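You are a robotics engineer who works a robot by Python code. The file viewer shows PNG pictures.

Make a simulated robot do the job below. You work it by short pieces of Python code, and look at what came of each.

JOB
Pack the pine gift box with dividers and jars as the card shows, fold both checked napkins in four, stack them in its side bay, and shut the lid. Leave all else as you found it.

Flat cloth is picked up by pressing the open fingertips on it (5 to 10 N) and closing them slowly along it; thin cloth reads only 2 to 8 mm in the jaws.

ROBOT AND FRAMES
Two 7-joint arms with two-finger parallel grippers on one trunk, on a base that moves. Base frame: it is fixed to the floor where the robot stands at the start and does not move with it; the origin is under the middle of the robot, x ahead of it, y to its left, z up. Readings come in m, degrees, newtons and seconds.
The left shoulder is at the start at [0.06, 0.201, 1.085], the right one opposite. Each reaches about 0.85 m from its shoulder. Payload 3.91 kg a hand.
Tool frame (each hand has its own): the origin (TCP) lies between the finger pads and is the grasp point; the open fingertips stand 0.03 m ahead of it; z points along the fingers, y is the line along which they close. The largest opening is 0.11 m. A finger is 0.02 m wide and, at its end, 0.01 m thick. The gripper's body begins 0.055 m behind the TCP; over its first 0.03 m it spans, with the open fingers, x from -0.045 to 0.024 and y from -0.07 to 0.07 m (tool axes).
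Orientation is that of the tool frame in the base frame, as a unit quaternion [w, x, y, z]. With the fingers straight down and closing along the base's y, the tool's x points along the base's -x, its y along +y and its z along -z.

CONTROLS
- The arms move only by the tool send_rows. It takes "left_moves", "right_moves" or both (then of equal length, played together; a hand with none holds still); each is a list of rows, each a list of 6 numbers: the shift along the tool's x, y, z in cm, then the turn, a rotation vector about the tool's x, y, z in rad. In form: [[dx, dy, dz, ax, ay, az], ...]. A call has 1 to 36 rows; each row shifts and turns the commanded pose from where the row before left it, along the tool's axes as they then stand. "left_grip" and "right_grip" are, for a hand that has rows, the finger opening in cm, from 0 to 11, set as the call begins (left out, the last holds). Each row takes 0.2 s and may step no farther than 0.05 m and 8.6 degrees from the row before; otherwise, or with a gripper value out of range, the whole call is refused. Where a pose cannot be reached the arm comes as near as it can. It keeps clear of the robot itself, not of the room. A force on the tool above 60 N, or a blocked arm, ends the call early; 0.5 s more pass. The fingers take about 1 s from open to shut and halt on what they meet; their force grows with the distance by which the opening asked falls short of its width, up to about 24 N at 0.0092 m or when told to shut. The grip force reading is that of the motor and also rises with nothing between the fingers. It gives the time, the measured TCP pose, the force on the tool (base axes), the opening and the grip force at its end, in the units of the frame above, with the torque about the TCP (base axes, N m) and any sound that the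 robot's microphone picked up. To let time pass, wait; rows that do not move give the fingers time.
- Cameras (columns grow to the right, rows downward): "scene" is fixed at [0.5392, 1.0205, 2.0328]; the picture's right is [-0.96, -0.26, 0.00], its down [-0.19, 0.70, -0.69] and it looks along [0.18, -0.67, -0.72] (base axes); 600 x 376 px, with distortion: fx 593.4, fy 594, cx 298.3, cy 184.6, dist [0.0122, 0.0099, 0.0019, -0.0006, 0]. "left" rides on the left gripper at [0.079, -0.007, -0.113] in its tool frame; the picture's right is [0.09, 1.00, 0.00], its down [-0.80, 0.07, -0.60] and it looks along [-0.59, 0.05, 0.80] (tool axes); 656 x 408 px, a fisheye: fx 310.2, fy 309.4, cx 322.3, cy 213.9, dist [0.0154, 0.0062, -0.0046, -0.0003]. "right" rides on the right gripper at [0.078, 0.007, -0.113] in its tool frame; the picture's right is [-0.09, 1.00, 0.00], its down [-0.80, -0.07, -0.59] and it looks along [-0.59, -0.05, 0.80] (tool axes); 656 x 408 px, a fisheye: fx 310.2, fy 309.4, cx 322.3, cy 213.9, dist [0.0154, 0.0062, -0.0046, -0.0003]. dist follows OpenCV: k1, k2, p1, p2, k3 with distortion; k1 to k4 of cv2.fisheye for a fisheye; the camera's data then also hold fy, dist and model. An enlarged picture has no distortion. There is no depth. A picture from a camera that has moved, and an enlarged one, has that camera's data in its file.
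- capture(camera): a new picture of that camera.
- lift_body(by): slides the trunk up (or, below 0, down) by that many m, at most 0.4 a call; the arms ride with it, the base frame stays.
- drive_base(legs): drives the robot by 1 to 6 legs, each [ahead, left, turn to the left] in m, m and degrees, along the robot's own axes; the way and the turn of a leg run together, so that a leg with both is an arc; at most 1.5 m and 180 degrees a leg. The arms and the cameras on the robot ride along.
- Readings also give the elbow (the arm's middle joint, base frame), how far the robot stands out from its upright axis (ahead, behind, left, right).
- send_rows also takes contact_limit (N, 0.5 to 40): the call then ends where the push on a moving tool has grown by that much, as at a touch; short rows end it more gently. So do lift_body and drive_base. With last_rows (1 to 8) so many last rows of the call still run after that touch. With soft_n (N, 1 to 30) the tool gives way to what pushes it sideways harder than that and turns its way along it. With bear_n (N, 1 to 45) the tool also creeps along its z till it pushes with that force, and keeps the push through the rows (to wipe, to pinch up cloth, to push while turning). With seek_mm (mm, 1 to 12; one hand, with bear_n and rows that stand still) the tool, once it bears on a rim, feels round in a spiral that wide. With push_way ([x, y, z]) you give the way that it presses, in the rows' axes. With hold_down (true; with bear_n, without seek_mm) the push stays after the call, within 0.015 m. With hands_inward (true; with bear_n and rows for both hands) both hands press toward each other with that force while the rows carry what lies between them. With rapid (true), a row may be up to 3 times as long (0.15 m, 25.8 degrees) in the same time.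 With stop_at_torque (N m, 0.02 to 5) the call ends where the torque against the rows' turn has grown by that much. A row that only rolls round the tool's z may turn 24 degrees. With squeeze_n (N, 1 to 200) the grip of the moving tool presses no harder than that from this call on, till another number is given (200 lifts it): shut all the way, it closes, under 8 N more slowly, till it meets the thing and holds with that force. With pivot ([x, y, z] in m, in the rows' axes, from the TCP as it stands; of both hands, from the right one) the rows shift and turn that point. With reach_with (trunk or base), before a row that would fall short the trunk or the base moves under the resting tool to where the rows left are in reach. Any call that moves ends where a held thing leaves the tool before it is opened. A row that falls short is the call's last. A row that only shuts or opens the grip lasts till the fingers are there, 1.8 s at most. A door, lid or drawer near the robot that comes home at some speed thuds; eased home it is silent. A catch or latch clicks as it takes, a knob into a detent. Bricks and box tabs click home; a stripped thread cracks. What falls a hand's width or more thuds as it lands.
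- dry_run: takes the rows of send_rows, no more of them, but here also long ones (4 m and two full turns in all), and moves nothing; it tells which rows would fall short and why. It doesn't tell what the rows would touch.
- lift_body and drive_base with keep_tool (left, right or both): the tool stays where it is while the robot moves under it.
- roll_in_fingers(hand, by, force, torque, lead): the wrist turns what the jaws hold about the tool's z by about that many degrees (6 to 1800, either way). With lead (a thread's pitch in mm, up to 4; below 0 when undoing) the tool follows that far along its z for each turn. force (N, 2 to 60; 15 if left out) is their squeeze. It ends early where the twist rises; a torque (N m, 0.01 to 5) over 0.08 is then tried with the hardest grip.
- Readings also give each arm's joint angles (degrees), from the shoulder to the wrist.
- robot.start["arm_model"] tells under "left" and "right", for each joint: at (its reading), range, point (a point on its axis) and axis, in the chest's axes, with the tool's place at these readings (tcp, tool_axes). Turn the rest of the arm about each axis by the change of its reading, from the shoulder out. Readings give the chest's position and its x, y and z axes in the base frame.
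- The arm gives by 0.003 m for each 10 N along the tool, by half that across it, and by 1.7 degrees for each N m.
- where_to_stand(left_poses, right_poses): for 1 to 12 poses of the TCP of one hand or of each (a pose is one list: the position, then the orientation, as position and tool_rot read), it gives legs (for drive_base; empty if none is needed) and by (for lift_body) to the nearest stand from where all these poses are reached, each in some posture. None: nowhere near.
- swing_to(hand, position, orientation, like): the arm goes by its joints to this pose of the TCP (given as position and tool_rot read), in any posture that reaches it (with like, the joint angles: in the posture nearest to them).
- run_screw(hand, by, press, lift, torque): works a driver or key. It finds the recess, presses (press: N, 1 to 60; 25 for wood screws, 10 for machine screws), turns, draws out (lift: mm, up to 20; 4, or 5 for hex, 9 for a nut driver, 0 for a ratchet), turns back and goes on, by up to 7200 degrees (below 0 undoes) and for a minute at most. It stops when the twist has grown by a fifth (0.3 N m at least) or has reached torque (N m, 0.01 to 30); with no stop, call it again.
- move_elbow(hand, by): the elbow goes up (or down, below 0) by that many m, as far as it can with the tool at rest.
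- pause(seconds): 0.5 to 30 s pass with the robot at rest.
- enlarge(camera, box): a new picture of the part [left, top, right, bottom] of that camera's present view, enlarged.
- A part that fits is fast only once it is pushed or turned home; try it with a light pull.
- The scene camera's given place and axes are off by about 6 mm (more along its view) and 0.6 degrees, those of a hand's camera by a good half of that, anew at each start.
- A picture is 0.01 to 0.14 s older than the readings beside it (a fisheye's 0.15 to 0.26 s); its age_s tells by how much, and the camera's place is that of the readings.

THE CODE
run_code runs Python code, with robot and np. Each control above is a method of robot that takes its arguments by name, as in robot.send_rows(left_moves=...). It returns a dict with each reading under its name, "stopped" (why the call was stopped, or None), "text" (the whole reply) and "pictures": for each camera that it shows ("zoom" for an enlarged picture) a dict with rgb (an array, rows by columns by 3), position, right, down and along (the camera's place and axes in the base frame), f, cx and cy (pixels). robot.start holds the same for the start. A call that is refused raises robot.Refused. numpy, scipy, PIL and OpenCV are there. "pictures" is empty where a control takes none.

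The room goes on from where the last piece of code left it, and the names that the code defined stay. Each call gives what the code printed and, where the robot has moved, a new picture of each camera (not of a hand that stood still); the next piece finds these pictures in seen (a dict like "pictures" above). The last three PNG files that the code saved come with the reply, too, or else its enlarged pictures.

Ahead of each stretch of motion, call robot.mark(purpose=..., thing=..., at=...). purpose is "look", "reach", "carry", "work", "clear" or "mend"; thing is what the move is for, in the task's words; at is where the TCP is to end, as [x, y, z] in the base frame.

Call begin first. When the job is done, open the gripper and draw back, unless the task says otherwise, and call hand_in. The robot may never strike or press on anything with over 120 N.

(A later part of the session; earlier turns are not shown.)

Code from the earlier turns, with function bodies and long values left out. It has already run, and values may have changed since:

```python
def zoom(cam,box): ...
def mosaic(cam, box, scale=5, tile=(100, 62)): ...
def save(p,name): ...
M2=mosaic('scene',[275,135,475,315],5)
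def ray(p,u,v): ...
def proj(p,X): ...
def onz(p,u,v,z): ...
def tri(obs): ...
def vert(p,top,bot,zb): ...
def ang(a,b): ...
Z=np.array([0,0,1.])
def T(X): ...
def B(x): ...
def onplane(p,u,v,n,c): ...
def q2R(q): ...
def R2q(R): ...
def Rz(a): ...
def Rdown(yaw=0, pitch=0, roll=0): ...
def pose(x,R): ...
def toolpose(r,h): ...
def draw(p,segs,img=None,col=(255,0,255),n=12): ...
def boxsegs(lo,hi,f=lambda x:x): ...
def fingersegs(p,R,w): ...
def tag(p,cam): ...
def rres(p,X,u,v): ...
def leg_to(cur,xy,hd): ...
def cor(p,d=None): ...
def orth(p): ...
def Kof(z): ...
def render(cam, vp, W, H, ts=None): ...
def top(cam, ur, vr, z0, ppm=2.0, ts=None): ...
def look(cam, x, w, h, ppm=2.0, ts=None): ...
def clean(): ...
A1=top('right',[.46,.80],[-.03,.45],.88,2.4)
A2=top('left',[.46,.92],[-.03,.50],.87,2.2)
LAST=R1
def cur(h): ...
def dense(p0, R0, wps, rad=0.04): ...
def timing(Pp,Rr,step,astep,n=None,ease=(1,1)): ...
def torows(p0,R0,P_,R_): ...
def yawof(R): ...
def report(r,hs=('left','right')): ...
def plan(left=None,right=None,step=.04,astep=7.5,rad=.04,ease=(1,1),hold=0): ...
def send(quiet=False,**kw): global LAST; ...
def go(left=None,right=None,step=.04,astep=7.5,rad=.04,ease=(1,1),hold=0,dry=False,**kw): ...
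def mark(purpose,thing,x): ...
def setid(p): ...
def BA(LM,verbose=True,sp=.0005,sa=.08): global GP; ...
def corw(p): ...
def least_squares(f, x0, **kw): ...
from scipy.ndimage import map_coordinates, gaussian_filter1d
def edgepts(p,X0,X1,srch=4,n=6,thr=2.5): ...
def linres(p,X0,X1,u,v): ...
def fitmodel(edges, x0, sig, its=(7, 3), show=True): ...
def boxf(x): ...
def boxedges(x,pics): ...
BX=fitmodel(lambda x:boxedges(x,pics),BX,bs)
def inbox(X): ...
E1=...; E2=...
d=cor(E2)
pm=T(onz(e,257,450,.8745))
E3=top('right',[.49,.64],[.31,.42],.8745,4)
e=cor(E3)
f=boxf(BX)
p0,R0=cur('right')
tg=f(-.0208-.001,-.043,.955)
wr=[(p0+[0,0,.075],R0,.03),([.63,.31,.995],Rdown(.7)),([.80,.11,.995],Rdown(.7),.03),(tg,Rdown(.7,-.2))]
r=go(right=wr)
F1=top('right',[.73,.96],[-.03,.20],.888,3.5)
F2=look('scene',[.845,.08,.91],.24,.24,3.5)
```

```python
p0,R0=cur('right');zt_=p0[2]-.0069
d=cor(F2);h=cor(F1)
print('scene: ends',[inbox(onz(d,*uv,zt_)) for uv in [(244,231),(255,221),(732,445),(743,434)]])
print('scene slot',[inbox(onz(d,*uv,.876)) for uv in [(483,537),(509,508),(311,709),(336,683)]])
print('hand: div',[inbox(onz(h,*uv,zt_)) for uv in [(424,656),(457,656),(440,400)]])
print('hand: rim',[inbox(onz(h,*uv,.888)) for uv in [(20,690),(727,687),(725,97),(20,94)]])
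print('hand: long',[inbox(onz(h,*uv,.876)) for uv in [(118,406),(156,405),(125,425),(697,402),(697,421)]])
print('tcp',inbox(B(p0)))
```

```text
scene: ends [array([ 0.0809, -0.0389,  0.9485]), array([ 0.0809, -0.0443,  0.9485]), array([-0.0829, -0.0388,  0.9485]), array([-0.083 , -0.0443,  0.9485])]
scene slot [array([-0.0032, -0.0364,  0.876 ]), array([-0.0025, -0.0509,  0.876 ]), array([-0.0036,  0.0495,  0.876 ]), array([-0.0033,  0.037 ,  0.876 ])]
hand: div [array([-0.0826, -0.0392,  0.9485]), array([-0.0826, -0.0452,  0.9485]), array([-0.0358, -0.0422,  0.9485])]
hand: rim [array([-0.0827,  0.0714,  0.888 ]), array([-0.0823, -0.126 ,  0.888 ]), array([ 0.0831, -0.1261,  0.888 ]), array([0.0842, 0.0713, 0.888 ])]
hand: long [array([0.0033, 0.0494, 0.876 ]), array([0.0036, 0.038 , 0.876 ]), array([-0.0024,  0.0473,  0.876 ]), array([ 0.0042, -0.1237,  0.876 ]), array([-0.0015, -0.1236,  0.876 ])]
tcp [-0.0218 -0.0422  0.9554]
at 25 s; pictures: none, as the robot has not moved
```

```python
p0,R0=cur('right')
t1=p0+[.0012,-.0008,-.006];t2=np.array([t1[0],t1[1],.880])
r=go(right=[(t1,R0,.003),(t2,R0)],step=.012,contact_limit=6)
F3=look('scene',[.845,.10,.87],.28,.24,2.5);save(F3,'f3.png')
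```

```text
t 29.3 stopped: stopped in row 8 (right hand): the force on the tool changed by as much as was asked; the commanded pose now lies on the row's line, as far along as the tool got
  right [0.8257 0.0785 0.8833] ypr [ 0.48 -0.06  0.34] F [-0.8 -0.1  0.3] M [ 0.01 -0.05  0.  ] w 0.005 gf 24.3 j [-0.1, 55.7, 1.1, 71.7, -25.3, 55.4, 15.0]
  > right joints allow a turn about the tool's z of: [200.0, -200.0]
  > stopped in row 8 (right hand): the force on the tool changed by as much as was asked; the commanded pose now lies on the row's line, as far along as the tool got
at 29 s; pictures: scene, right, f3.png
```

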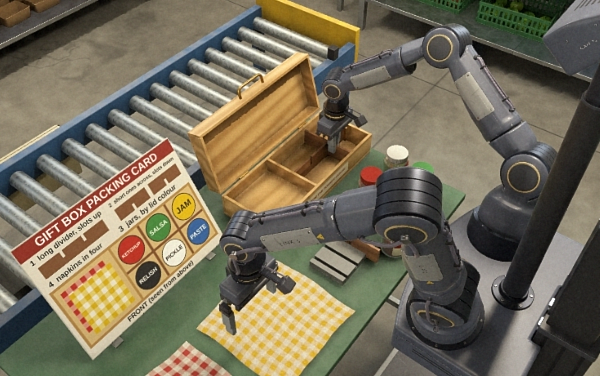

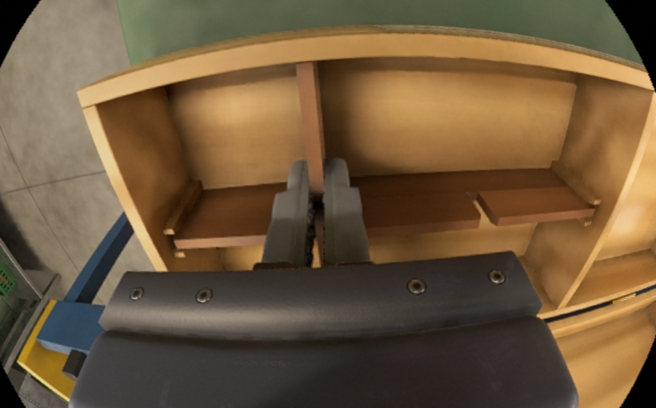

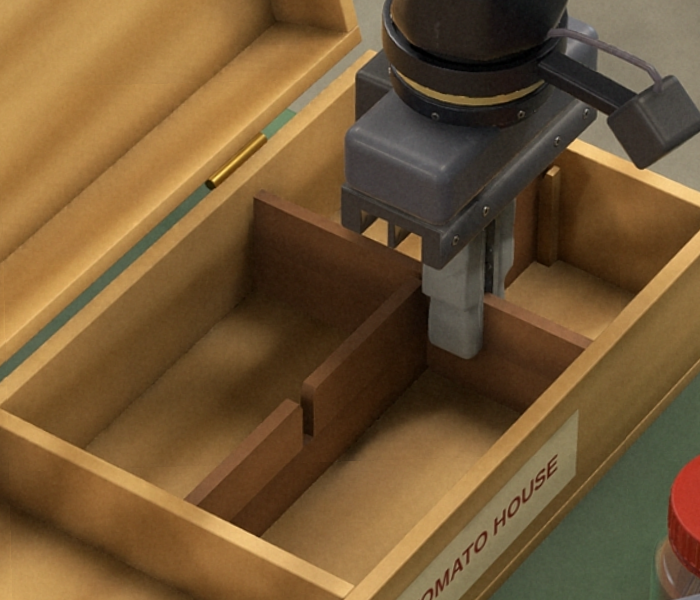

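```python
print(LAST['t'])
p0,R0=cur('right')
mark('clear','short divider',p0+[0,0,.06])
send(right_moves=[[0]*6],right_grip=2.4)
p0,R0=cur('right')
wr=[(p0+[0,0,.06],R0,.025),([.79,.12,.975],Rdown(.7)),([.595,.305,.975],Rdown(.7),.025),([.5775,.3226,.93],Rdown(.7))]
mark('reach','short divider',[.5775,.3226,.882])
r=go(right=wr)
R8=r
E4=top('right',[.49,.70],[.24,.39],.8745,3.5);save(E4,'e4.png')
E5=look('scene',[.845,.12,.87],.32,.26,2.2);save(E5,'e5.png')
```

```text
29.3
t 29.8 stopped: None
  right [0.8254 0.079  0.8836] ypr [ 0.48 -0.06  0.34] F [-0.1 -0.1  0.3] M [ 0.01 -0.01  0.  ] w 0.0239 gf 0.1 j [-0.2, 55.7, 1.1, 71.8, -25.3, 55.5, 15.1]
  > right joints allow a turn about the tool's z of: [200.0, -200.0]
t 33.0 stopped: None
  right [0.5761 0.3218 0.9278] ypr [ 0.95  0.15 -0.2 ] F [ 0.1 -0.2  0.3] M [0.01 0.01 0.  ] w 0.0239 gf 0.1 j [-40.3, 44.8, 2.4, 109.7, -25.3, 42.1, 62.3]
  > right joints allow a turn about the tool's z of: [180.0, -270.0]
at 33 s; pictures: scene, right, e4.png, e5.png
```

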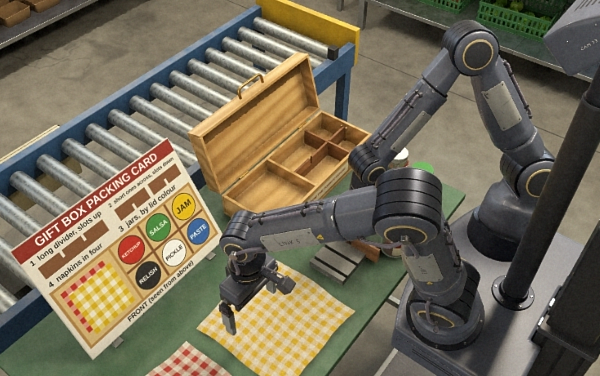

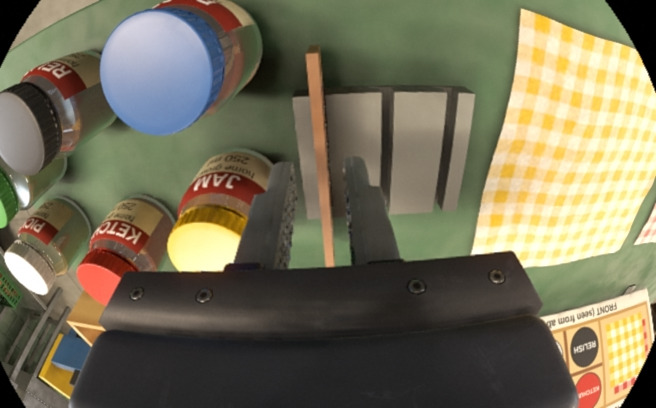

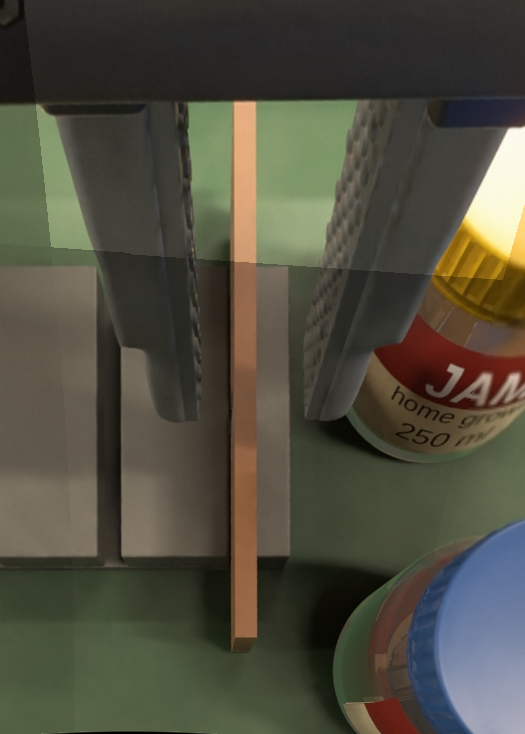

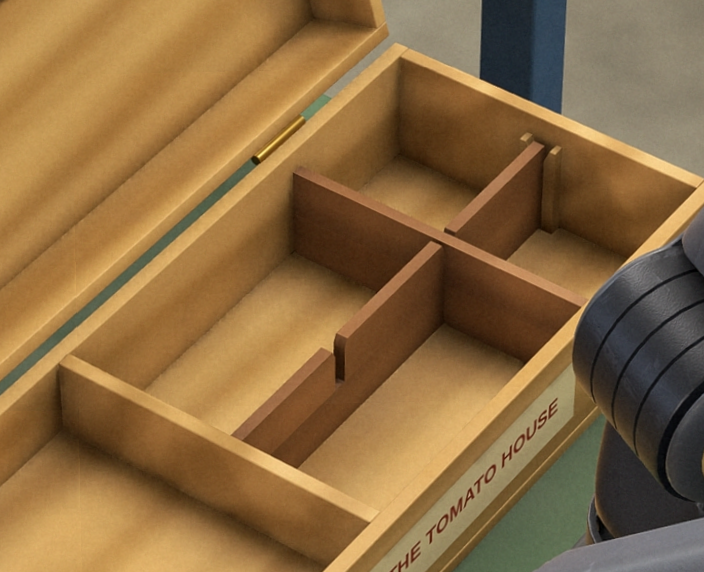

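```python
e=cor(E4);pp=[T(onz(e,*uv,.8745)) for uv in [(245,110),(245.5,400),(246,638)]];print(pp)
r=go(right=[([.5775,pp[1][1]-.0002,.8815],Rdown(.7))],step=.025)
r=send(right_moves=[[0]*6],right_grip=0)
p0,R0=cur('right')
if .003<r['right_gripper_width']<.008:
    off=pp[2][0]+.082-p0[0];dz2=p0[2]-.8745;print(off,dz2)
    tg=f(-off,.043,.953)
    wr=[(p0+[0,0,.075],R0,.03),([.63,.29,.995],Rdown(.7)),([.80,.185,.995],Rdown(.7),.03),(tg,Rdown(.7,-.2))]
    mark('carry','short divider',f(-off,.043,.883))
    r=go(right=wr)
    R9=r
    F4=top('right',[.73,.96],[.05,.28],.888,3.2);save(F4,'f4.png')
    F5=look('scene',[.845,.165,.91],.24,.24,3.2);save(F5,'f5.png')
```

```text
[array([0.6654, 0.3226, 0.8745]), array([0.5842, 0.322 , 0.8745]), array([0.5178, 0.3214, 0.8745])]
t 34.4 stopped: None
  right [0.5777 0.3216 0.8814] ypr [ 0.95  0.25 -0.07] F [-0.1 -0.   0.3] M [-0.   -0.02  0.  ] w 0.0239 gf 0.1 j [-39.5, 51.4, 0.8, 110.1, -28.8, 35.1, 64.9]
  > right joints allow a turn about the tool's z of: [180.0, -270.0]
t 35.2 stopped: None
  right [0.5771 0.3215 0.8818] ypr [ 0.95  0.15 -0.2 ] F [-0.1  0.5  0.1] M [ 0.02 -0.   -0.02] w 0.005 gf 23.9 j [-39.5, 51.3, 0.9, 110.2, -28.8, 35.1, 65.0]
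  > right joints allow a turn about the tool's z of: [180.0, -270.0]
0.02274055067748193 0.007299999999999973
t 38.2 stopped: None
  right [0.8227 0.1636 0.9513] ypr [ 0.48 -0.38  0.16] F [ 0.   0.  -0.2] M [-0.    0.01  0.  ] w 0.005 gf 24.6 j [-11.0, 53.5, 1.5, 68.6, -22.8, 64.4, 22.4]
  > right joints allow a turn about the tool's z of: [190.0, -210.0]
at 38 s; pictures: scene, right, f4.png, f5.png
```

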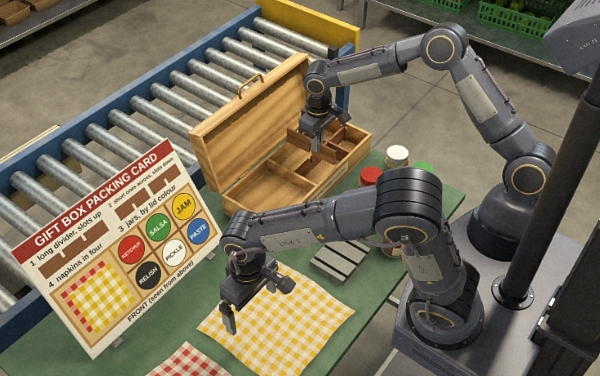

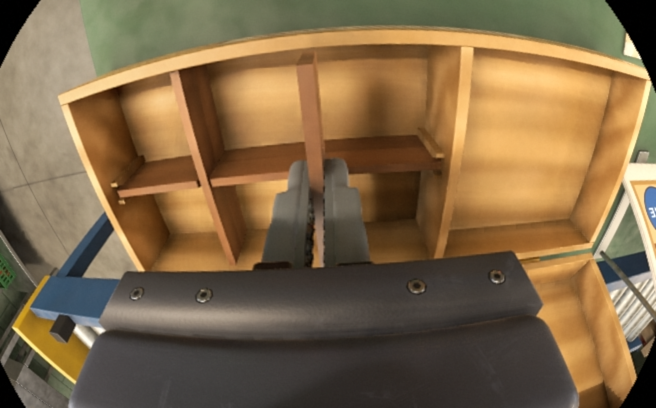

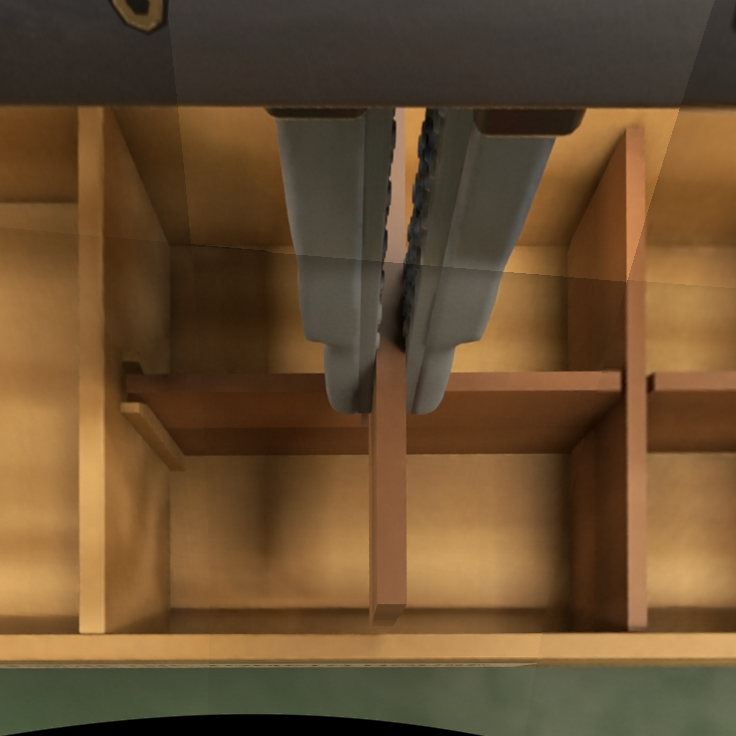

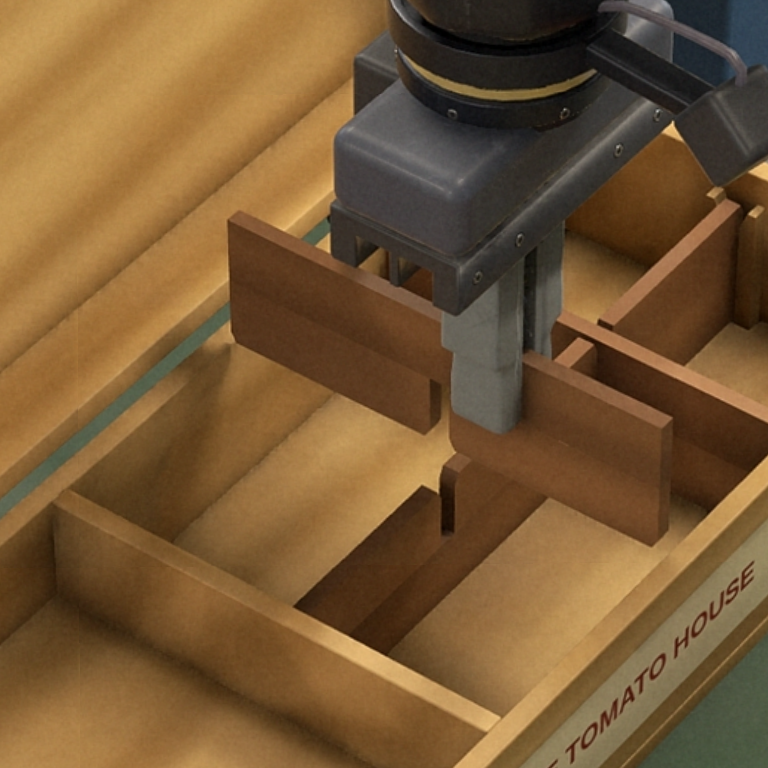

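```python
p0,R0=cur('right');zt_=p0[2]-dz2
d=cor(F5);h=cor(F4)
print('scene: ends',[inbox(onz(d,*uv,zt_)) for uv in [(228,220),(239,211),(662,427),(672,417)]])
print('scene slot',[inbox(onz(d,*uv,.876)) for uv in [(437,491),(422,484),(457,452),(471,459)]])
print('hand: div',[inbox(onz(h,*uv,zt_)) for uv in [(375.5,604),(406.5,604),(391,400)]])
print('hand: rim',[inbox(onz(h,*uv,.888)) for uv in [(105,633),(720,631),(104,120)]])
print('hand: long',[inbox(onz(h,*uv,.876)) for uv in [(127,375),(620,371),(654,373),(636,130),(637,625)]])
print('tcp',inbox(B(p0)))
```

```text
scene: ends [array([0.0798, 0.0465, 0.944 ]), array([0.0797, 0.041 , 0.944 ]), array([-0.0822,  0.0441,  0.944 ]), array([-0.0821,  0.0387,  0.944 ])]
scene slot [array([-0.0028,  0.0486,  0.876 ]), array([0.0028, 0.0489, 0.876 ]), array([0.0026, 0.0305, 0.876 ]), array([-0.0028,  0.0305,  0.876 ])]
hand: div [array([-0.0823,  0.0445,  0.944 ]), array([-0.0824,  0.0382,  0.944 ]), array([-0.0404,  0.0412,  0.944 ])]
hand: rim [array([-0.0827,  0.125 ,  0.888 ]), array([-0.0825, -0.0628,  0.888 ]), array([0.0743, 0.1251, 0.888 ])]
hand: long [array([0.0028, 0.123 , 0.876 ]), array([ 0.0038, -0.0383,  0.876 ]), array([ 0.0032, -0.0494,  0.876 ]), array([ 0.0829, -0.0438,  0.876 ]), array([-0.0793, -0.0435,  0.876 ])]
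tcp [-0.0227  0.0412  0.9513]
at 38 s; pictures: none, as the robot has not moved
```

```python
p0,R0=cur('right')
R1_=Rdown(.5,0,.1)
t1=p0+[.0008,.0006,-.005];t2=np.array([t1[0],t1[1],.880])
r=go(right=[(t1,R1_,.003),(t2,R1_)],step=.012,contact_limit=6)
F6=look('scene',[.845,.14,.87],.28,.24,2.2);save(F6,'f6.png')
# jar lids: circle fits in the hand pictures
def circpts(p,c,rad,srch=6,n=36,thr=2.0,arc=(0,360)):
    res=[];img=p['rgb'].astype(np.float32);off=np.arange(-srch-3,srch+3.01,.25)
    for a in np.linspace(*np.radians(arc),n,endpoint=False):
        aa=a+np.linspace(-.06,.06,7)
        pt=proj(p,B(np.array(c)+rad*np.stack([np.cos(aa),np.sin(aa),0*aa],1)))
        t=pt[-1]-pt[0];t/=np.linalg.norm(t);nn=np.array([-t[1],t[0]])
        g=pt[:,None,:]+off[None,:,None]*nn
        if g[...,0].min()<1 or g[...,1].min()<1 or g[...,0].max()>img.shape[1]-2 or g[...,1].max()>img.shape[0]-2: continue
        prof=np.stack([map_coordinates(img[...,k],[g[...,1],g[...,0]],order=1).mean(0) for k in range(3)],1)
        if prof.sum(1).min()<3: continue
        gr=np.linalg.norm(gaussian_filter1d(prof,3,axis=0,order=1),axis=1)*4
        m=np.abs(off)<=srch;i=np.argmax(gr*m)
        if gr[i]<thr or abs(off[i])>=srch-.1: continue
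        res.append(pt[3]+off[i]*nn)
    return res
def fitcirc(pics,c0,rad=.0303,fixz=True,fixr=False):
    x0=np.array(list(c0)+[rad]);x=x0.copy();sig=np.array([.02,.02,.00005 if fixz else .005,.00005 if fixr else .001])
    for s_ in (10,5,3):
        obs=[(p,uv) for p in pics for uv in circpts(p,x[:3],x[3],s_)]
        ff=lambda x:np.concatenate([[(np.linalg.norm(T(onz(p,*uv,x[2]))[:2]-x[:2])-x[3])/.0002 for p,uv in obs],(x-x0)/sig])
        s=least_squares(ff,x);x=s.x
    return x,len(obs),round(float(np.median(np.abs(s.fun[:len(obs)]))*.2),2)
J0=dict(white=(.650,.028),green=(.5615,.045),red=(.658,.1435),black=(.521,.133),yellow=(.6235,.2533),blue=(.512,.251))
JAR={}
for n,c in J0.items():
    pics=[cor(M2),corw(A1)]+([corw(A2)] if n in('red','yellow') else [])
    x,k,e_=fitcirc(pics,list(c)+[.908],fixz=False);JAR[n]=x[:3];print(n,x,k,e_)
```

```text
t 41.9 stopped: stopped in row 8 (right hand): the force on the tool changed by as much as was asked; the commanded pose now lies on the row's line, as far along as the tool got
  right [0.8236 0.1645 0.8837] ypr [0.48 0.2  0.15] F [-0.1 -0.2  0. ] M [-0.01 -0.01  0.  ] w 0.005 gf 24.2 j [-8.7, 59.6, 1.5, 70.3, -25.6, 56.0, 24.3]
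  > right joints allow a turn about the tool's z of: [190.0, -210.0]
  > stopped in row 8 (right hand): the force on the tool changed by as much as was asked; the commanded pose now lies on the row's line, as far along as the tool got
white [0.6486 0.0288 0.9073 0.0294] 66 0.13
green [0.5618 0.0452 0.9074 0.0292] 72 0.19
red [0.6579 0.1442 0.9084 0.0293] 108 0.2
black [0.5202 0.1368 0.9086 0.0291] 60 0.19
yellow [0.6236 0.2532 0.9081 0.0294] 105 0.16
blue [0.5119 0.2528 0.9084 0.0294] 56 0.17
at 42 s; pictures: scene, right, f6.png
```

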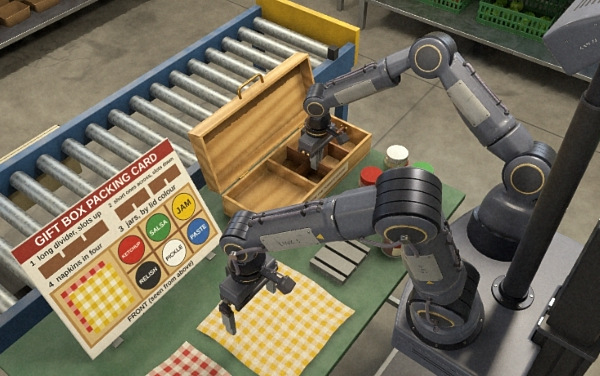

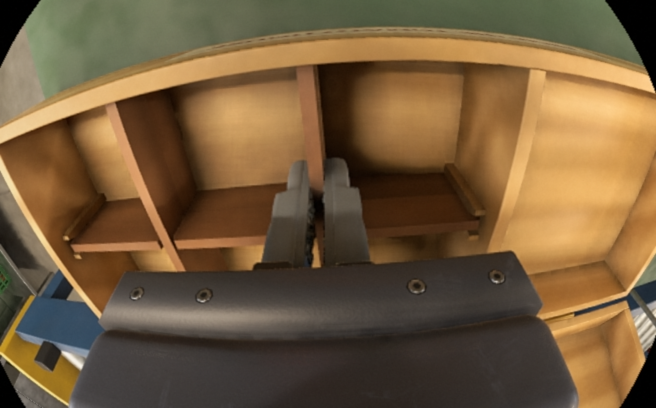

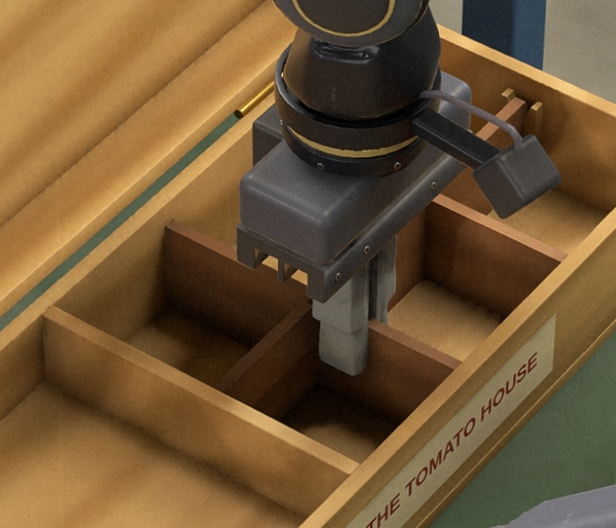

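```python
CELL=dict(red=(.043,.0855),green=(.043,-.0005),yellow=(.043,-.0862),black=(-.043,.0855),white=(-.043,-.0005),blue=(-.043,-.0862))
NAME=dict(red='ketchup jar (red lid)',green='salsa jar (green lid)',yellow='jam jar (yellow lid)',black='relish jar (black lid)',white='pickle jar (white lid)',blue='paste jar (blue lid)')
RJ=Rdown(.5)
p0,R0=cur('right')
mark('clear','short divider',p0+[0,0,.06])
send(right_moves=[[0]*6],right_grip=2.2,quiet=True)
p0,R0=cur('right')
go(right=[(p0+[0,0,.055],R0)],ease=(1,0),step=.03)
n='red';j=JAR[n]
mark('reach',NAME[n],[j[0],j[1],.921])
p0,R0=cur('right')
r=go(right=[(p0+[-.03,0,.04],RJ,.03),([j[0],j[1],.985],RJ,.03),([j[0],j[1],.955],RJ)],right_grip=8.0,step=.035)
G3=top('right',[j[0]-.09,j[0]+.07],[j[1]-.09,j[1]+.09],.908,3);save(G3,'g3.png')
print(fitcirc([cor(G3)],j,.0293))
```

```text
t 43.5 stopped: None
  right [0.8237 0.164  0.939 ] ypr [0.48 0.2  0.15] F [-0.1 -0.2  0.2] M [ 0.02 -0.01 -0.01] w 0.022 gf 0.0 j [-10.3, 54.5, 2.2, 69.3, -24.3, 62.4, 23.4]
  > right joints allow a turn about the tool's z of: [190.0, -210.0]
t 45.4 stopped: None
  right [0.658  0.144  0.9547] ypr [ 0.48 -0.15  0.2 ] F [-0.   0.1  0.2] M [-0.03 -0.    0.  ] w 0.0801 gf 0.1 j [-14.3, 31.5, 0.1, 109.9, -26.7, 47.1, 33.4]
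  > right joints allow a turn about the tool's z of: [210.0, -230.0]
(array([0.6563, 0.1433, 0.9084, 0.0286]), 36, 0.16)
at 45 s; pictures: scene, right, g3.png
```

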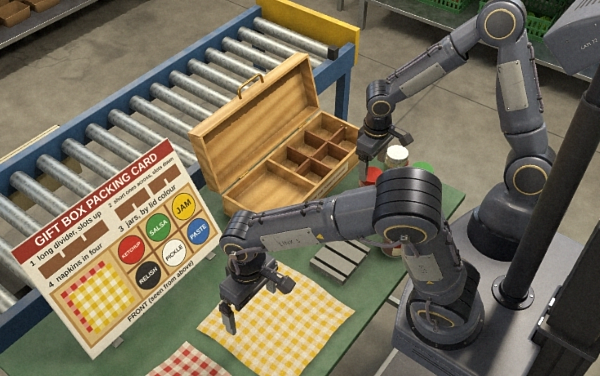

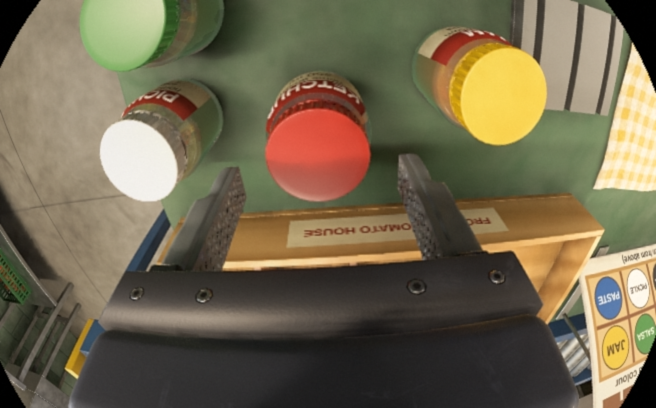

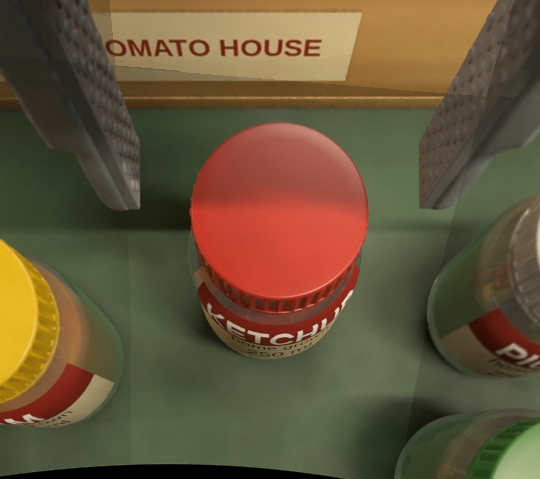

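```python
print(fitcirc([cor(G3),cor(M2),corw(A1)],j,.0293,fixz=False))
r=go(right=[([.6573,.1436,.9195],RJ)],step=.025)
r=send(right_moves=[[0]*6],right_grip=0)
def held():
    p0,R0=cur('right')
    g=top('right',[p0[0]-.075,p0[0]+.05],[p0[1]-.07,p0[1]+.07],p0[2]-.0125,3)
    x,k,e_=fitcirc([cor(g)],[p0[0],p0[1],p0[2]-.0125],.029)
    print('lid in hand',x[:2]-p0[:2],x[3],k,e_);return g,x[:2]-p0[:2]
g,o_=held();save(g,'g4.png')
def carry(n,o_,zc=1.02):
    p0,R0=cur('right');tg=f(*CELL[n],0)-[o_[0],0,0]
    mark('carry',NAME[n],tg+[0,0,.928])
    d=tg[:2]-p0[:2];d/=np.linalg.norm(d)
    return go(right=[([p0[0],p0[1],zc+.004],RJ,.04),([tg[0],tg[1],zc+.004],RJ,.02),([tg[0],tg[1],.998],RJ)],step=.04),tg
if .055<r['right_gripper_width']<.064:
    r,tg=carry('red',o_,1.025)
    G5=look('scene',tg+[0,0,.92],.24,.26,2.6);save(G5,'g5.png')
    G6=top('right',[.76,.96],[.10,.30],.888,2.8);save(G6,'g6.png')
```

```text
(array([0.6578, 0.144 , 0.908 , 0.0293]), 91, 0.14)
t 46.2 stopped: None
  right [0.6573 0.1433 0.9191] ypr [ 0.6   0.04 -0.23] F [-0.1  0.1  0.3] M [-0.01 -0.03 -0.01] w 0.0801 gf 0.0 j [-14.2, 36.0, -1.9, 111.3, -29.2, 40.9, 35.4]
  > right joints allow a turn about the tool's z of: [210.0, -230.0]
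t 47.5 stopped: None
  right [0.6571 0.1433 0.9199] ypr [ 0.6   0.06 -0.34] F [-1.   0.1  1.7] M [-0.   -0.05  0.01] w 0.0582 gf 24.0 j [-14.2, 36.0, -1.9, 111.2, -29.1, 41.2, 35.3]
  > right joints allow a turn about the tool's z of: [210.0, -230.0]
lid in hand [ 0.0012 -0.    ] 0.029437896919393615 36 0.09
t 50.1 stopped: None
  right [0.8874 0.2079 0.9977] ypr [ 0.48 -0.06  0.34] F [-0.   0.1 -3.9] M [-0.02 -0.01  0.  ] w 0.0582 gf 23.5 j [-14.9, 65.7, 3.3, 38.3, -22.1, 82.4, 19.8]
  > right joints allow a turn about the tool's z of: [160.0, -200.0]
at 50 s; pictures: scene, right, g4.png, g5.png, g6.png
```

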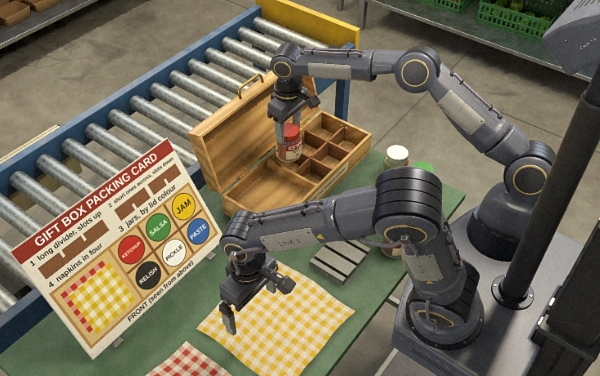

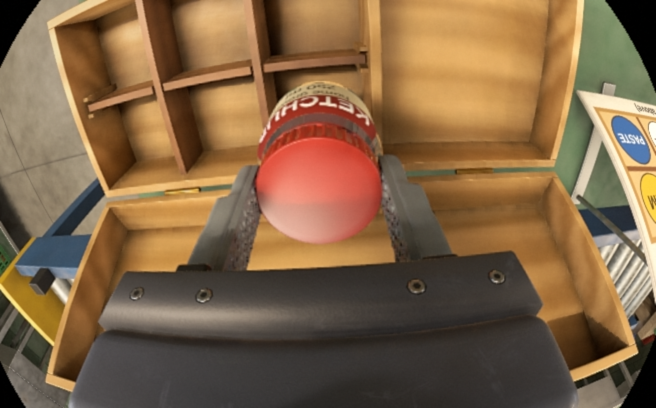

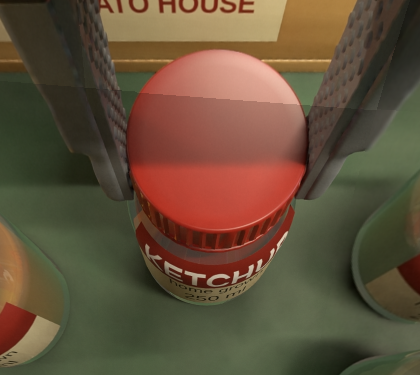

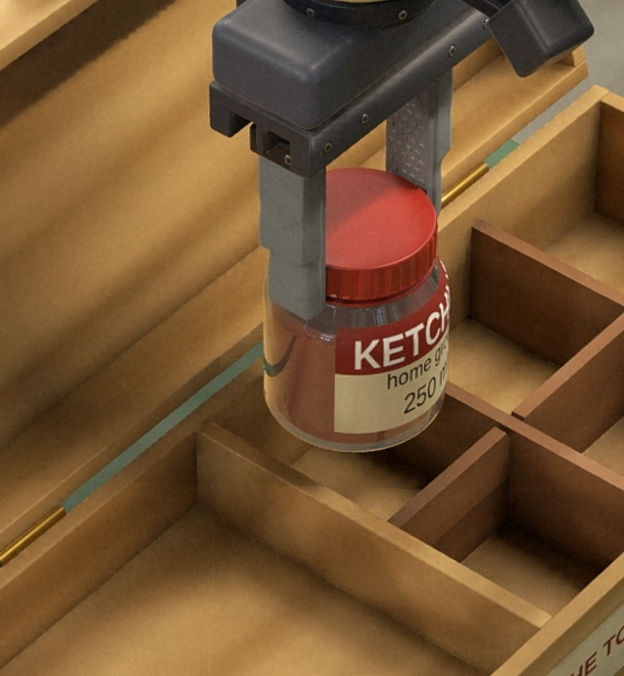

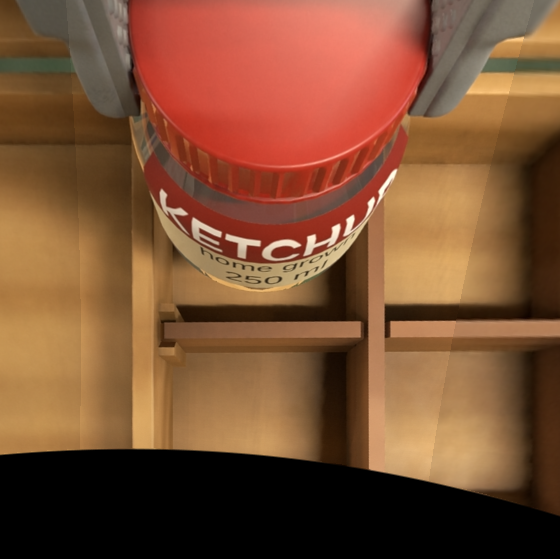

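```python
def circsegs(c,rad,n=24):
    a=np.linspace(0,2*np.pi,n+1);P_=[B(np.array(c)+rad*np.array([np.cos(t),np.sin(t),0])) for t in a];return list(zip(P_[:-1],P_[1:]))
p0,R0=cur('right');d=cor(G5);h=cor(G6)
print('tcp',inbox(B(p0)))
x,k,e_=fitcirc([d],[p0[0],p0[1],p0[2]-.012],.0293);print('lid scene',inbox(B(x[:3])),x[3],k,e_)
for uv in [(264,385),(448,392)]:
    o,dd=ray(d,*uv);nn=np.cross(dd,Z);nn/=np.linalg.norm(nn);print('side',(B(tg+[o_[0],0,0])-o)@nn)
print('hand div',[inbox(onz(h,*uv,.876)) for uv in [(200,322),(350,321),(368,300)]],inbox(onz(h,153,300,.888)))
c=tg+[o_[0],0,0]
im=draw(d,circsegs(c+[0,0,p0[2]-.098],.036)+circsegs(c+[0,0,p0[2]-.012],.0293),n=2)
im2=draw(h,circsegs(c+[0,0,p0[2]-.098],.036),n=2)
save(np.hstack([im[100:560,150:560],im2[:460]]),'o.png')
```

```text
tcp [0.0424 0.0849 0.9977]
lid scene [0.042  0.0851 0.9857] 0.028495439773713716 29 0.29
side 0.034979937810088034
side -0.03574691900556817
hand div [array([0.0022, 0.1081, 0.876 ]), array([0.0024, 0.0526, 0.876 ]), array([0.0102, 0.0459, 0.876 ])] [0.008  0.1237 0.888 ]
at 50 s; pictures: o.png
```

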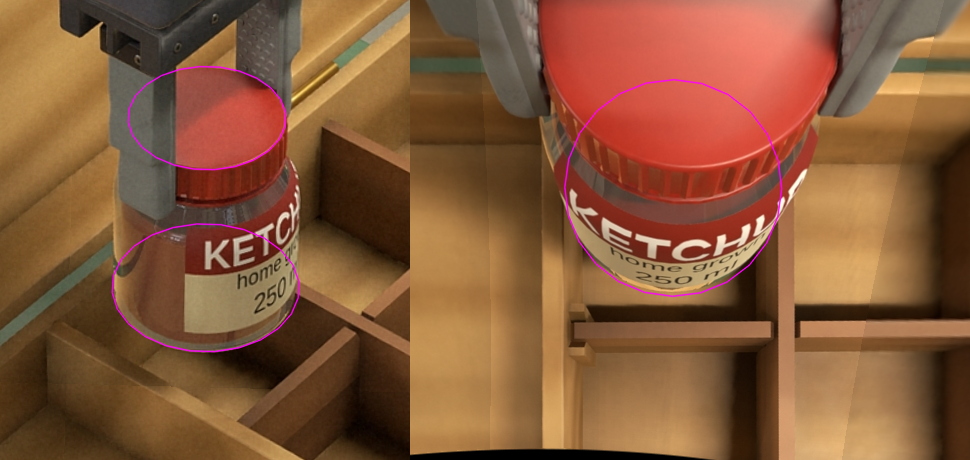

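```python
def lower(tg):
    p0,R0=cur('right')
    return go(right=[([tg[0],tg[1],p0[2]-.008],RJ,.004),([tg[0],tg[1],.924],RJ)],step=.015,contact_limit=5)
r=lower(tg)
G7=look('scene',tg+[0,0,.90],.24,.2,2.2);save(G7,'g7.png')
```

```text
t 53.8 stopped: stopped in row 7 (right hand): the force on the tool changed by as much as was asked; the commanded pose now lies on the row's line, as far along as the tool got
  right [0.8866 0.2086 0.9279] ypr [ 0.48  0.04 -0.23] F [ 0.1  0.2 -2.8] M [ 0.03 -0.02  0.  ] w 0.0582 gf 24.5 j [-13.2, 69.5, 2.2, 43.3, -22.6, 73.4, 21.0]
  > right joints allow a turn about the tool's z of: [160.0, -200.0]
  > stopped in row 7 (right hand): the force on the tool changed by as much as was asked; the commanded pose now lies on the row's line, as far along as the tool got
at 54 s; pictures: scene, right, g7.png
```

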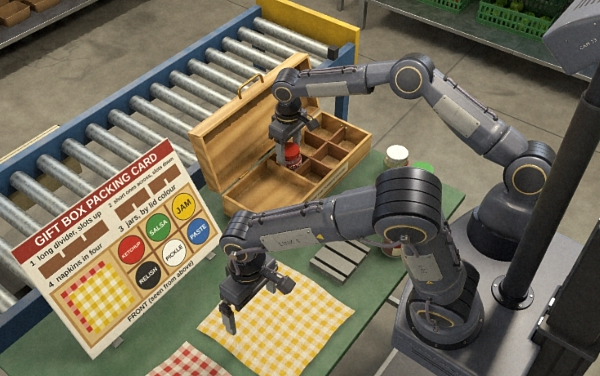

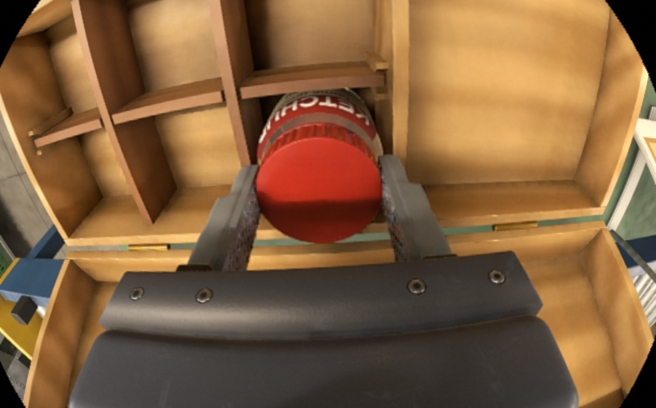

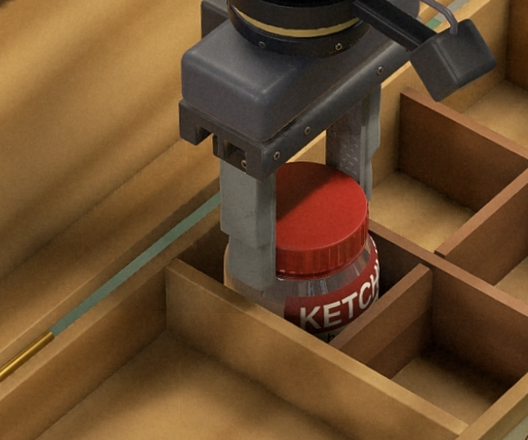

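```python
def release(n):
    p0,R0=cur('right');mark('clear',NAME[n],p0+[0,0,.05])
    send(right_moves=[[0]*6],right_grip=7.4,quiet=True)
def fetch(n):
    j=JAR[n];p0,R0=cur('right')
    mark('reach',NAME[n],[j[0],j[1],.92])
    go(right=[([p0[0],p0[1],.985],RJ,.025),([j[0],j[1],.985],RJ,.025),([j[0],j[1],.953],RJ)],quiet=True)
    g=top('right',[j[0]-.05,j[0]+.05],[j[1]-.05,j[1]+.05],.908,3)
    x,k,e_=fitcirc([cor(g)],[j[0],j[1],.907],.029);print('seen lid',x,k,e_,'known',j)
    if np.linalg.norm(x[:2]-j[:2])>.004: raise Exception('lid not where expected')
    c=(x[:2]+j[:2])/2
    r=go(right=[([c[0],c[1],.920],RJ)],step=.025,quiet=True)
    if r['stopped']: raise Exception(r['stopped'])
    r=send(right_moves=[[0]*6],right_grip=0)
    if not .055<r['right_gripper_width']<.064: raise Exception('grip')
    return held()
def overlay(tg,o_,name):
    p0,R0=cur('right');G=look('scene',tg+[0,0,.925],.18,.22,2.4);c=tg+[o_[0],0,0]
    save(draw(cor(G),circsegs(c+[0,0,p0[2]-.098],.035)+circsegs(c+[0,0,p0[2]-.012],.0293),n=2),name)
release('red')
g,o_=fetch('yellow')
r,tg=carry('yellow',o_,1.03)
overlay(tg,o_,'o.png')
```

```text
seen lid [0.623  0.2518 0.907  0.0295] 36 0.04 known [0.6236 0.2532 0.9081]
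t 59.2 stopped: None
  right [0.6241 0.253  0.9201] ypr [ 0.48  0.04 -0.23] F [-0.4 -1.   2.1] M [0.04 0.01 0.  ] w 0.0587 gf 24.1 j [-29.7, 42.3, -0.4, 109.8, -26.8, 41.2, 51.0]
  > right joints allow a turn about the tool's z of: [190.0, -250.0]
lid in hand [-0.0003 -0.0002] 0.029488631324547477 36 0.17
t 63.2 stopped: None
  right [0.8898 0.0362 0.9978] ypr [0.48 0.11 0.02] F [ 0.3  0.  -3.8] M [-0.02  0.02 -0.01] w 0.0587 gf 23.7 j [-1.2, 57.1, -1.2, 44.2, -19.4, 79.2, 3.6]
  > right joints allow a turn about the tool's z of: [180.0, -180.0]
at 63 s; pictures: scene, right, o.png
```

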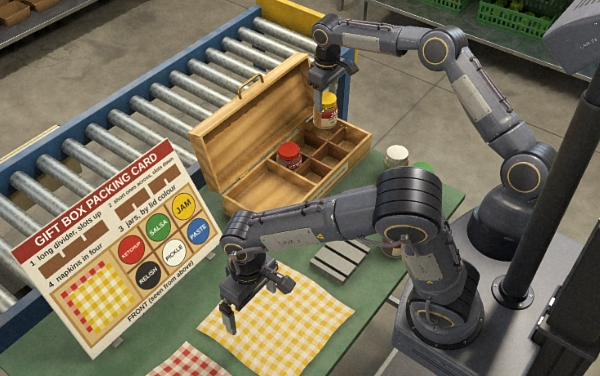

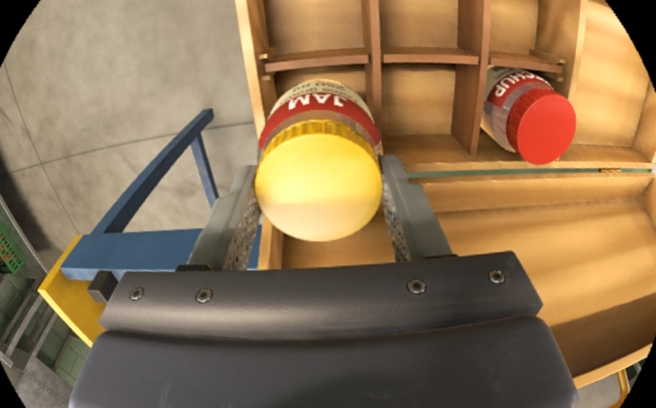

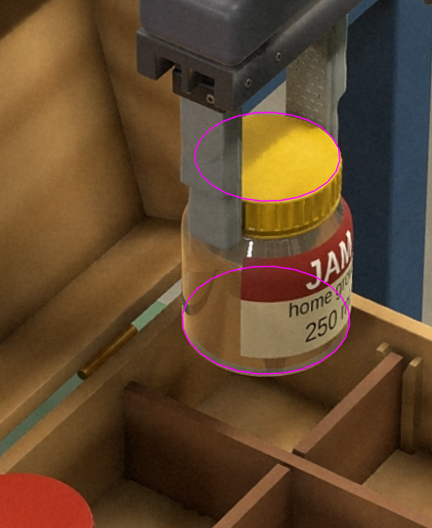

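```python
def setdown(n,tg):
    r=lower(tg);z=cur('right')[0][2]
    if not (.924<z<.931): raise Exception('not seated')
    release(n)
setdown('yellow',tg)
g,o_=fetch('green')
r,tg=carry('green',o_,1.033)
overlay(tg,o_,'o.png')
```

```text
t 66.9 stopped: stopped in row 7 (right hand): the force on the tool changed by as much as was asked; the commanded pose now lies on the row's line, as far along as the tool got
  right [0.8894 0.0372 0.928 ] ypr [0.48 0.11 0.02] F [ 0.1  0.1 -2.6] M [-0.    0.01  0.  ] w 0.0587 gf 24.0 j [0.8, 61.3, -1.9, 48.6, -19.6, 70.3, 4.3]
  > right joints allow a turn about the tool's z of: [190.0, -190.0]
  > stopped in row 7 (right hand): the force on the tool changed by as much as was asked; the commanded pose now lies on the row's line, as far along as the tool got
seen lid [0.5622 0.0454 0.907  0.0293] 36 0.16 known [0.5618 0.0452 0.9074]
t 73.1 stopped: None
  right [0.5622 0.045  0.9197] ypr [ 0.82 -0.07 -0.25] F [-0.1  0.7  0.2] M [ 0.02 -0.02  0.  ] w 0.0581 gf 24.5 j [-5.6, 20.0, -9.3, 131.4, -33.3, 32.2, 24.9]
  > right joints allow a turn about the tool's z of: [240.0, -220.0]
lid in hand [-0.0007  0.    ] 0.02948322669536627 34 0.16
t 76.7 stopped: None
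  right [0.8899 0.1211 0.9987] ypr [0.24 0.07 0.25] F [-0.1 -0.  -3.7] M [-0.01 -0.01  0.  ] w 0.0581 gf 24.6 j [-9.0, 60.1, -1.7, 43.7, -18.6, 79.5, 11.6]
  > right joints allow a turn about the tool's z of: [170.0, -190.0]
at 77 s; pictures: scene, right, o.png
```

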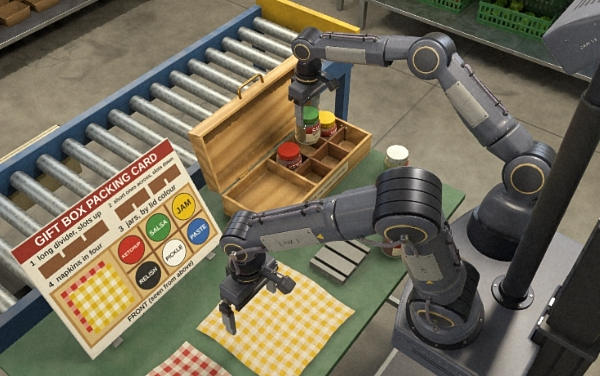

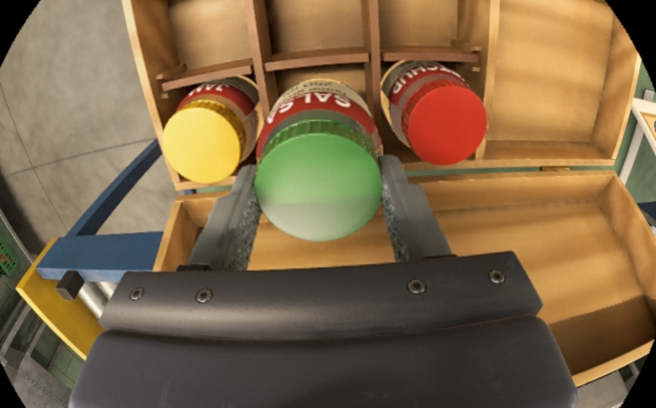

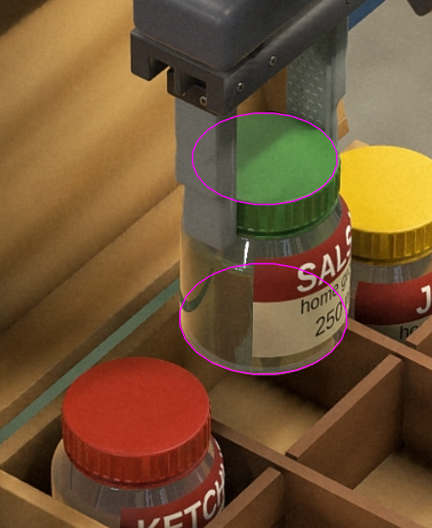

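```python
setdown('green',tg)
g,o_=fetch('white')
r,tg=carry('white',o_,1.02)
overlay(tg,o_,'o.png')
for n in ('black','blue'):
    j=JAR[n];go(right=[([j[0],j[1],.985],RJ,.025),([j[0],j[1],.92],RJ,.001),([j[0],j[1],1.03],RJ)],dry=True)
```

```text
t 80.6 stopped: stopped in row 7 (right hand): the force on the tool changed by as much as was asked; the commanded pose now lies on the row's line, as far along as the tool got
  right [0.889  0.1217 0.9277] ypr [ 0.71 -0.02  0.11] F [-0.2 -0.2 -2.9] M [-0.03 -0.    0.  ] w 0.0581 gf 24.2 j [-7.0, 64.3, -2.2, 48.2, -18.9, 70.5, 11.9]
  > right joints allow a turn about the tool's z of: [180.0, -190.0]
  > stopped in row 7 (right hand): the force on the tool changed by as much as was asked; the commanded pose now lies on the row's line, as far along as the tool got
seen lid [0.6479 0.0288 0.907  0.0295] 36 0.07 known [0.6486 0.0288 0.9073]
t 86.0 stopped: None
  right [0.6491 0.0289 0.9208] ypr [ 0.71  0.22 -0.54] F [ 1.1 -1.7  2.2] M [-0.01 -0.1  -0.01] w 0.0582 gf 23.6 j [-3.3, 28.6, -9.1, 114.0, -26.4, 38.8, 15.2]
  > right joints allow a turn about the tool's z of: [230.0, -210.0]
lid in hand [-0.0012 -0.0003] 0.02945092159825889 36 0.08
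t 88.4 stopped: None
  right [0.804  0.1211 0.9974] ypr [ 0.71 -0.04  0.23] F [-0.   0.1 -4. ] M [-0.02 -0.01 -0.01] w 0.0582 gf 23.5 j [-11.5, 44.6, -3.2, 73.8, -19.0, 66.0, 16.7]
  > right joints allow a turn about the tool's z of: [200.0, -210.0]
{'right_moves': 13} every row is in reach
{'right_moves': 14} every row is in reach
at 88 s; pictures: scene, right, o.png
```

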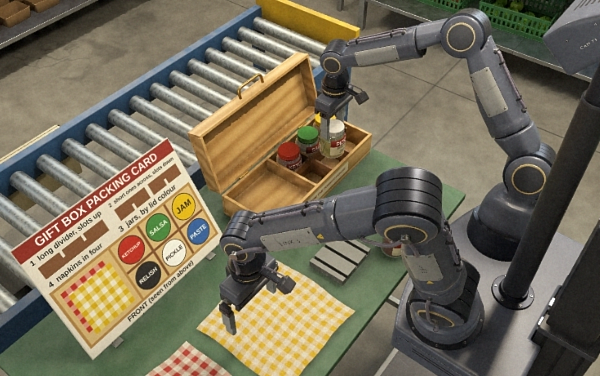

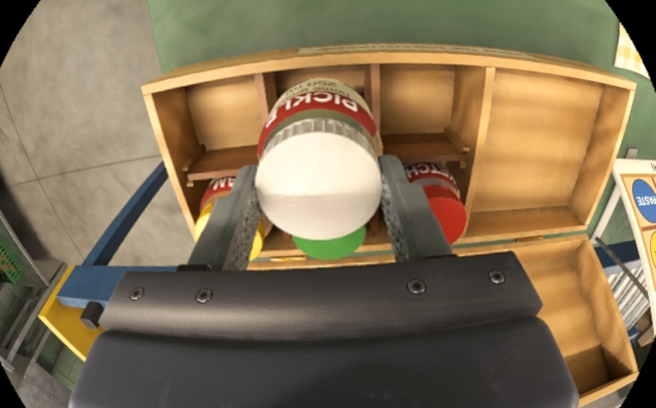

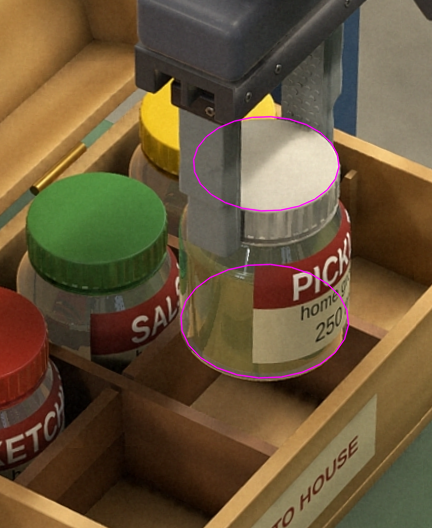

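```python
setdown('white',tg)
g,o_=fetch('black')
r,tg=carry('black',o_,1.033)
overlay(tg,o_,'o.png')
```

```text
t 92.1 stopped: stopped in row 7 (right hand): the force on the tool changed by as much as was asked; the commanded pose now lies on the row's line, as far along as the tool got
  right [0.8036 0.1215 0.9289] ypr [ 0.24 -0.02  0.11] F [ 0.1 -0.2 -3.5] M [ 0.01 -0.05  0.  ] w 0.0582 gf 24.3 j [-9.7, 50.3, -4.3, 77.0, -19.8, 56.8, 17.9]
  > right joints allow a turn about the tool's z of: [200.0, -210.0]
  > stopped in row 7 (right hand): the force on the tool changed by as much as was asked; the commanded pose now lies on the row's line, as far along as the tool got
seen lid [0.5198 0.1357 0.907  0.0292] 34 0.15 known [0.5202 0.1368 0.9086]
t 98.0 stopped: None
  right [0.521  0.1363 0.9193] ypr [ 0.71 -0.23 -0.04] F [-0.3 -0.1  0.1] M [ 0.07 -0.02 -0.01] w 0.0581 gf 23.6 j [-26.1, 24.0, -9.0, 137.8, -33.3, 28.9, 47.6]
  > right joints allow a turn about the tool's z of: [220.0, -250.0]
lid in hand [-0.0003  0.0002] 0.029463501729790266 36 0.17
t 101.2 stopped: None
  right [0.8018 0.208  0.9989] ypr [ 0.24  0.38 -0.16] F [-0.2 -0.1 -3.9] M [ 0.01 -0.02 -0.01] w 0.0581 gf 24.1 j [-20.4, 49.7, -3.1, 70.1, -18.4, 67.3, 25.9]
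  > right joints allow a turn about the tool's z of: [190.0, -220.0]
at 101 s; pictures: scene, right, o.png
```

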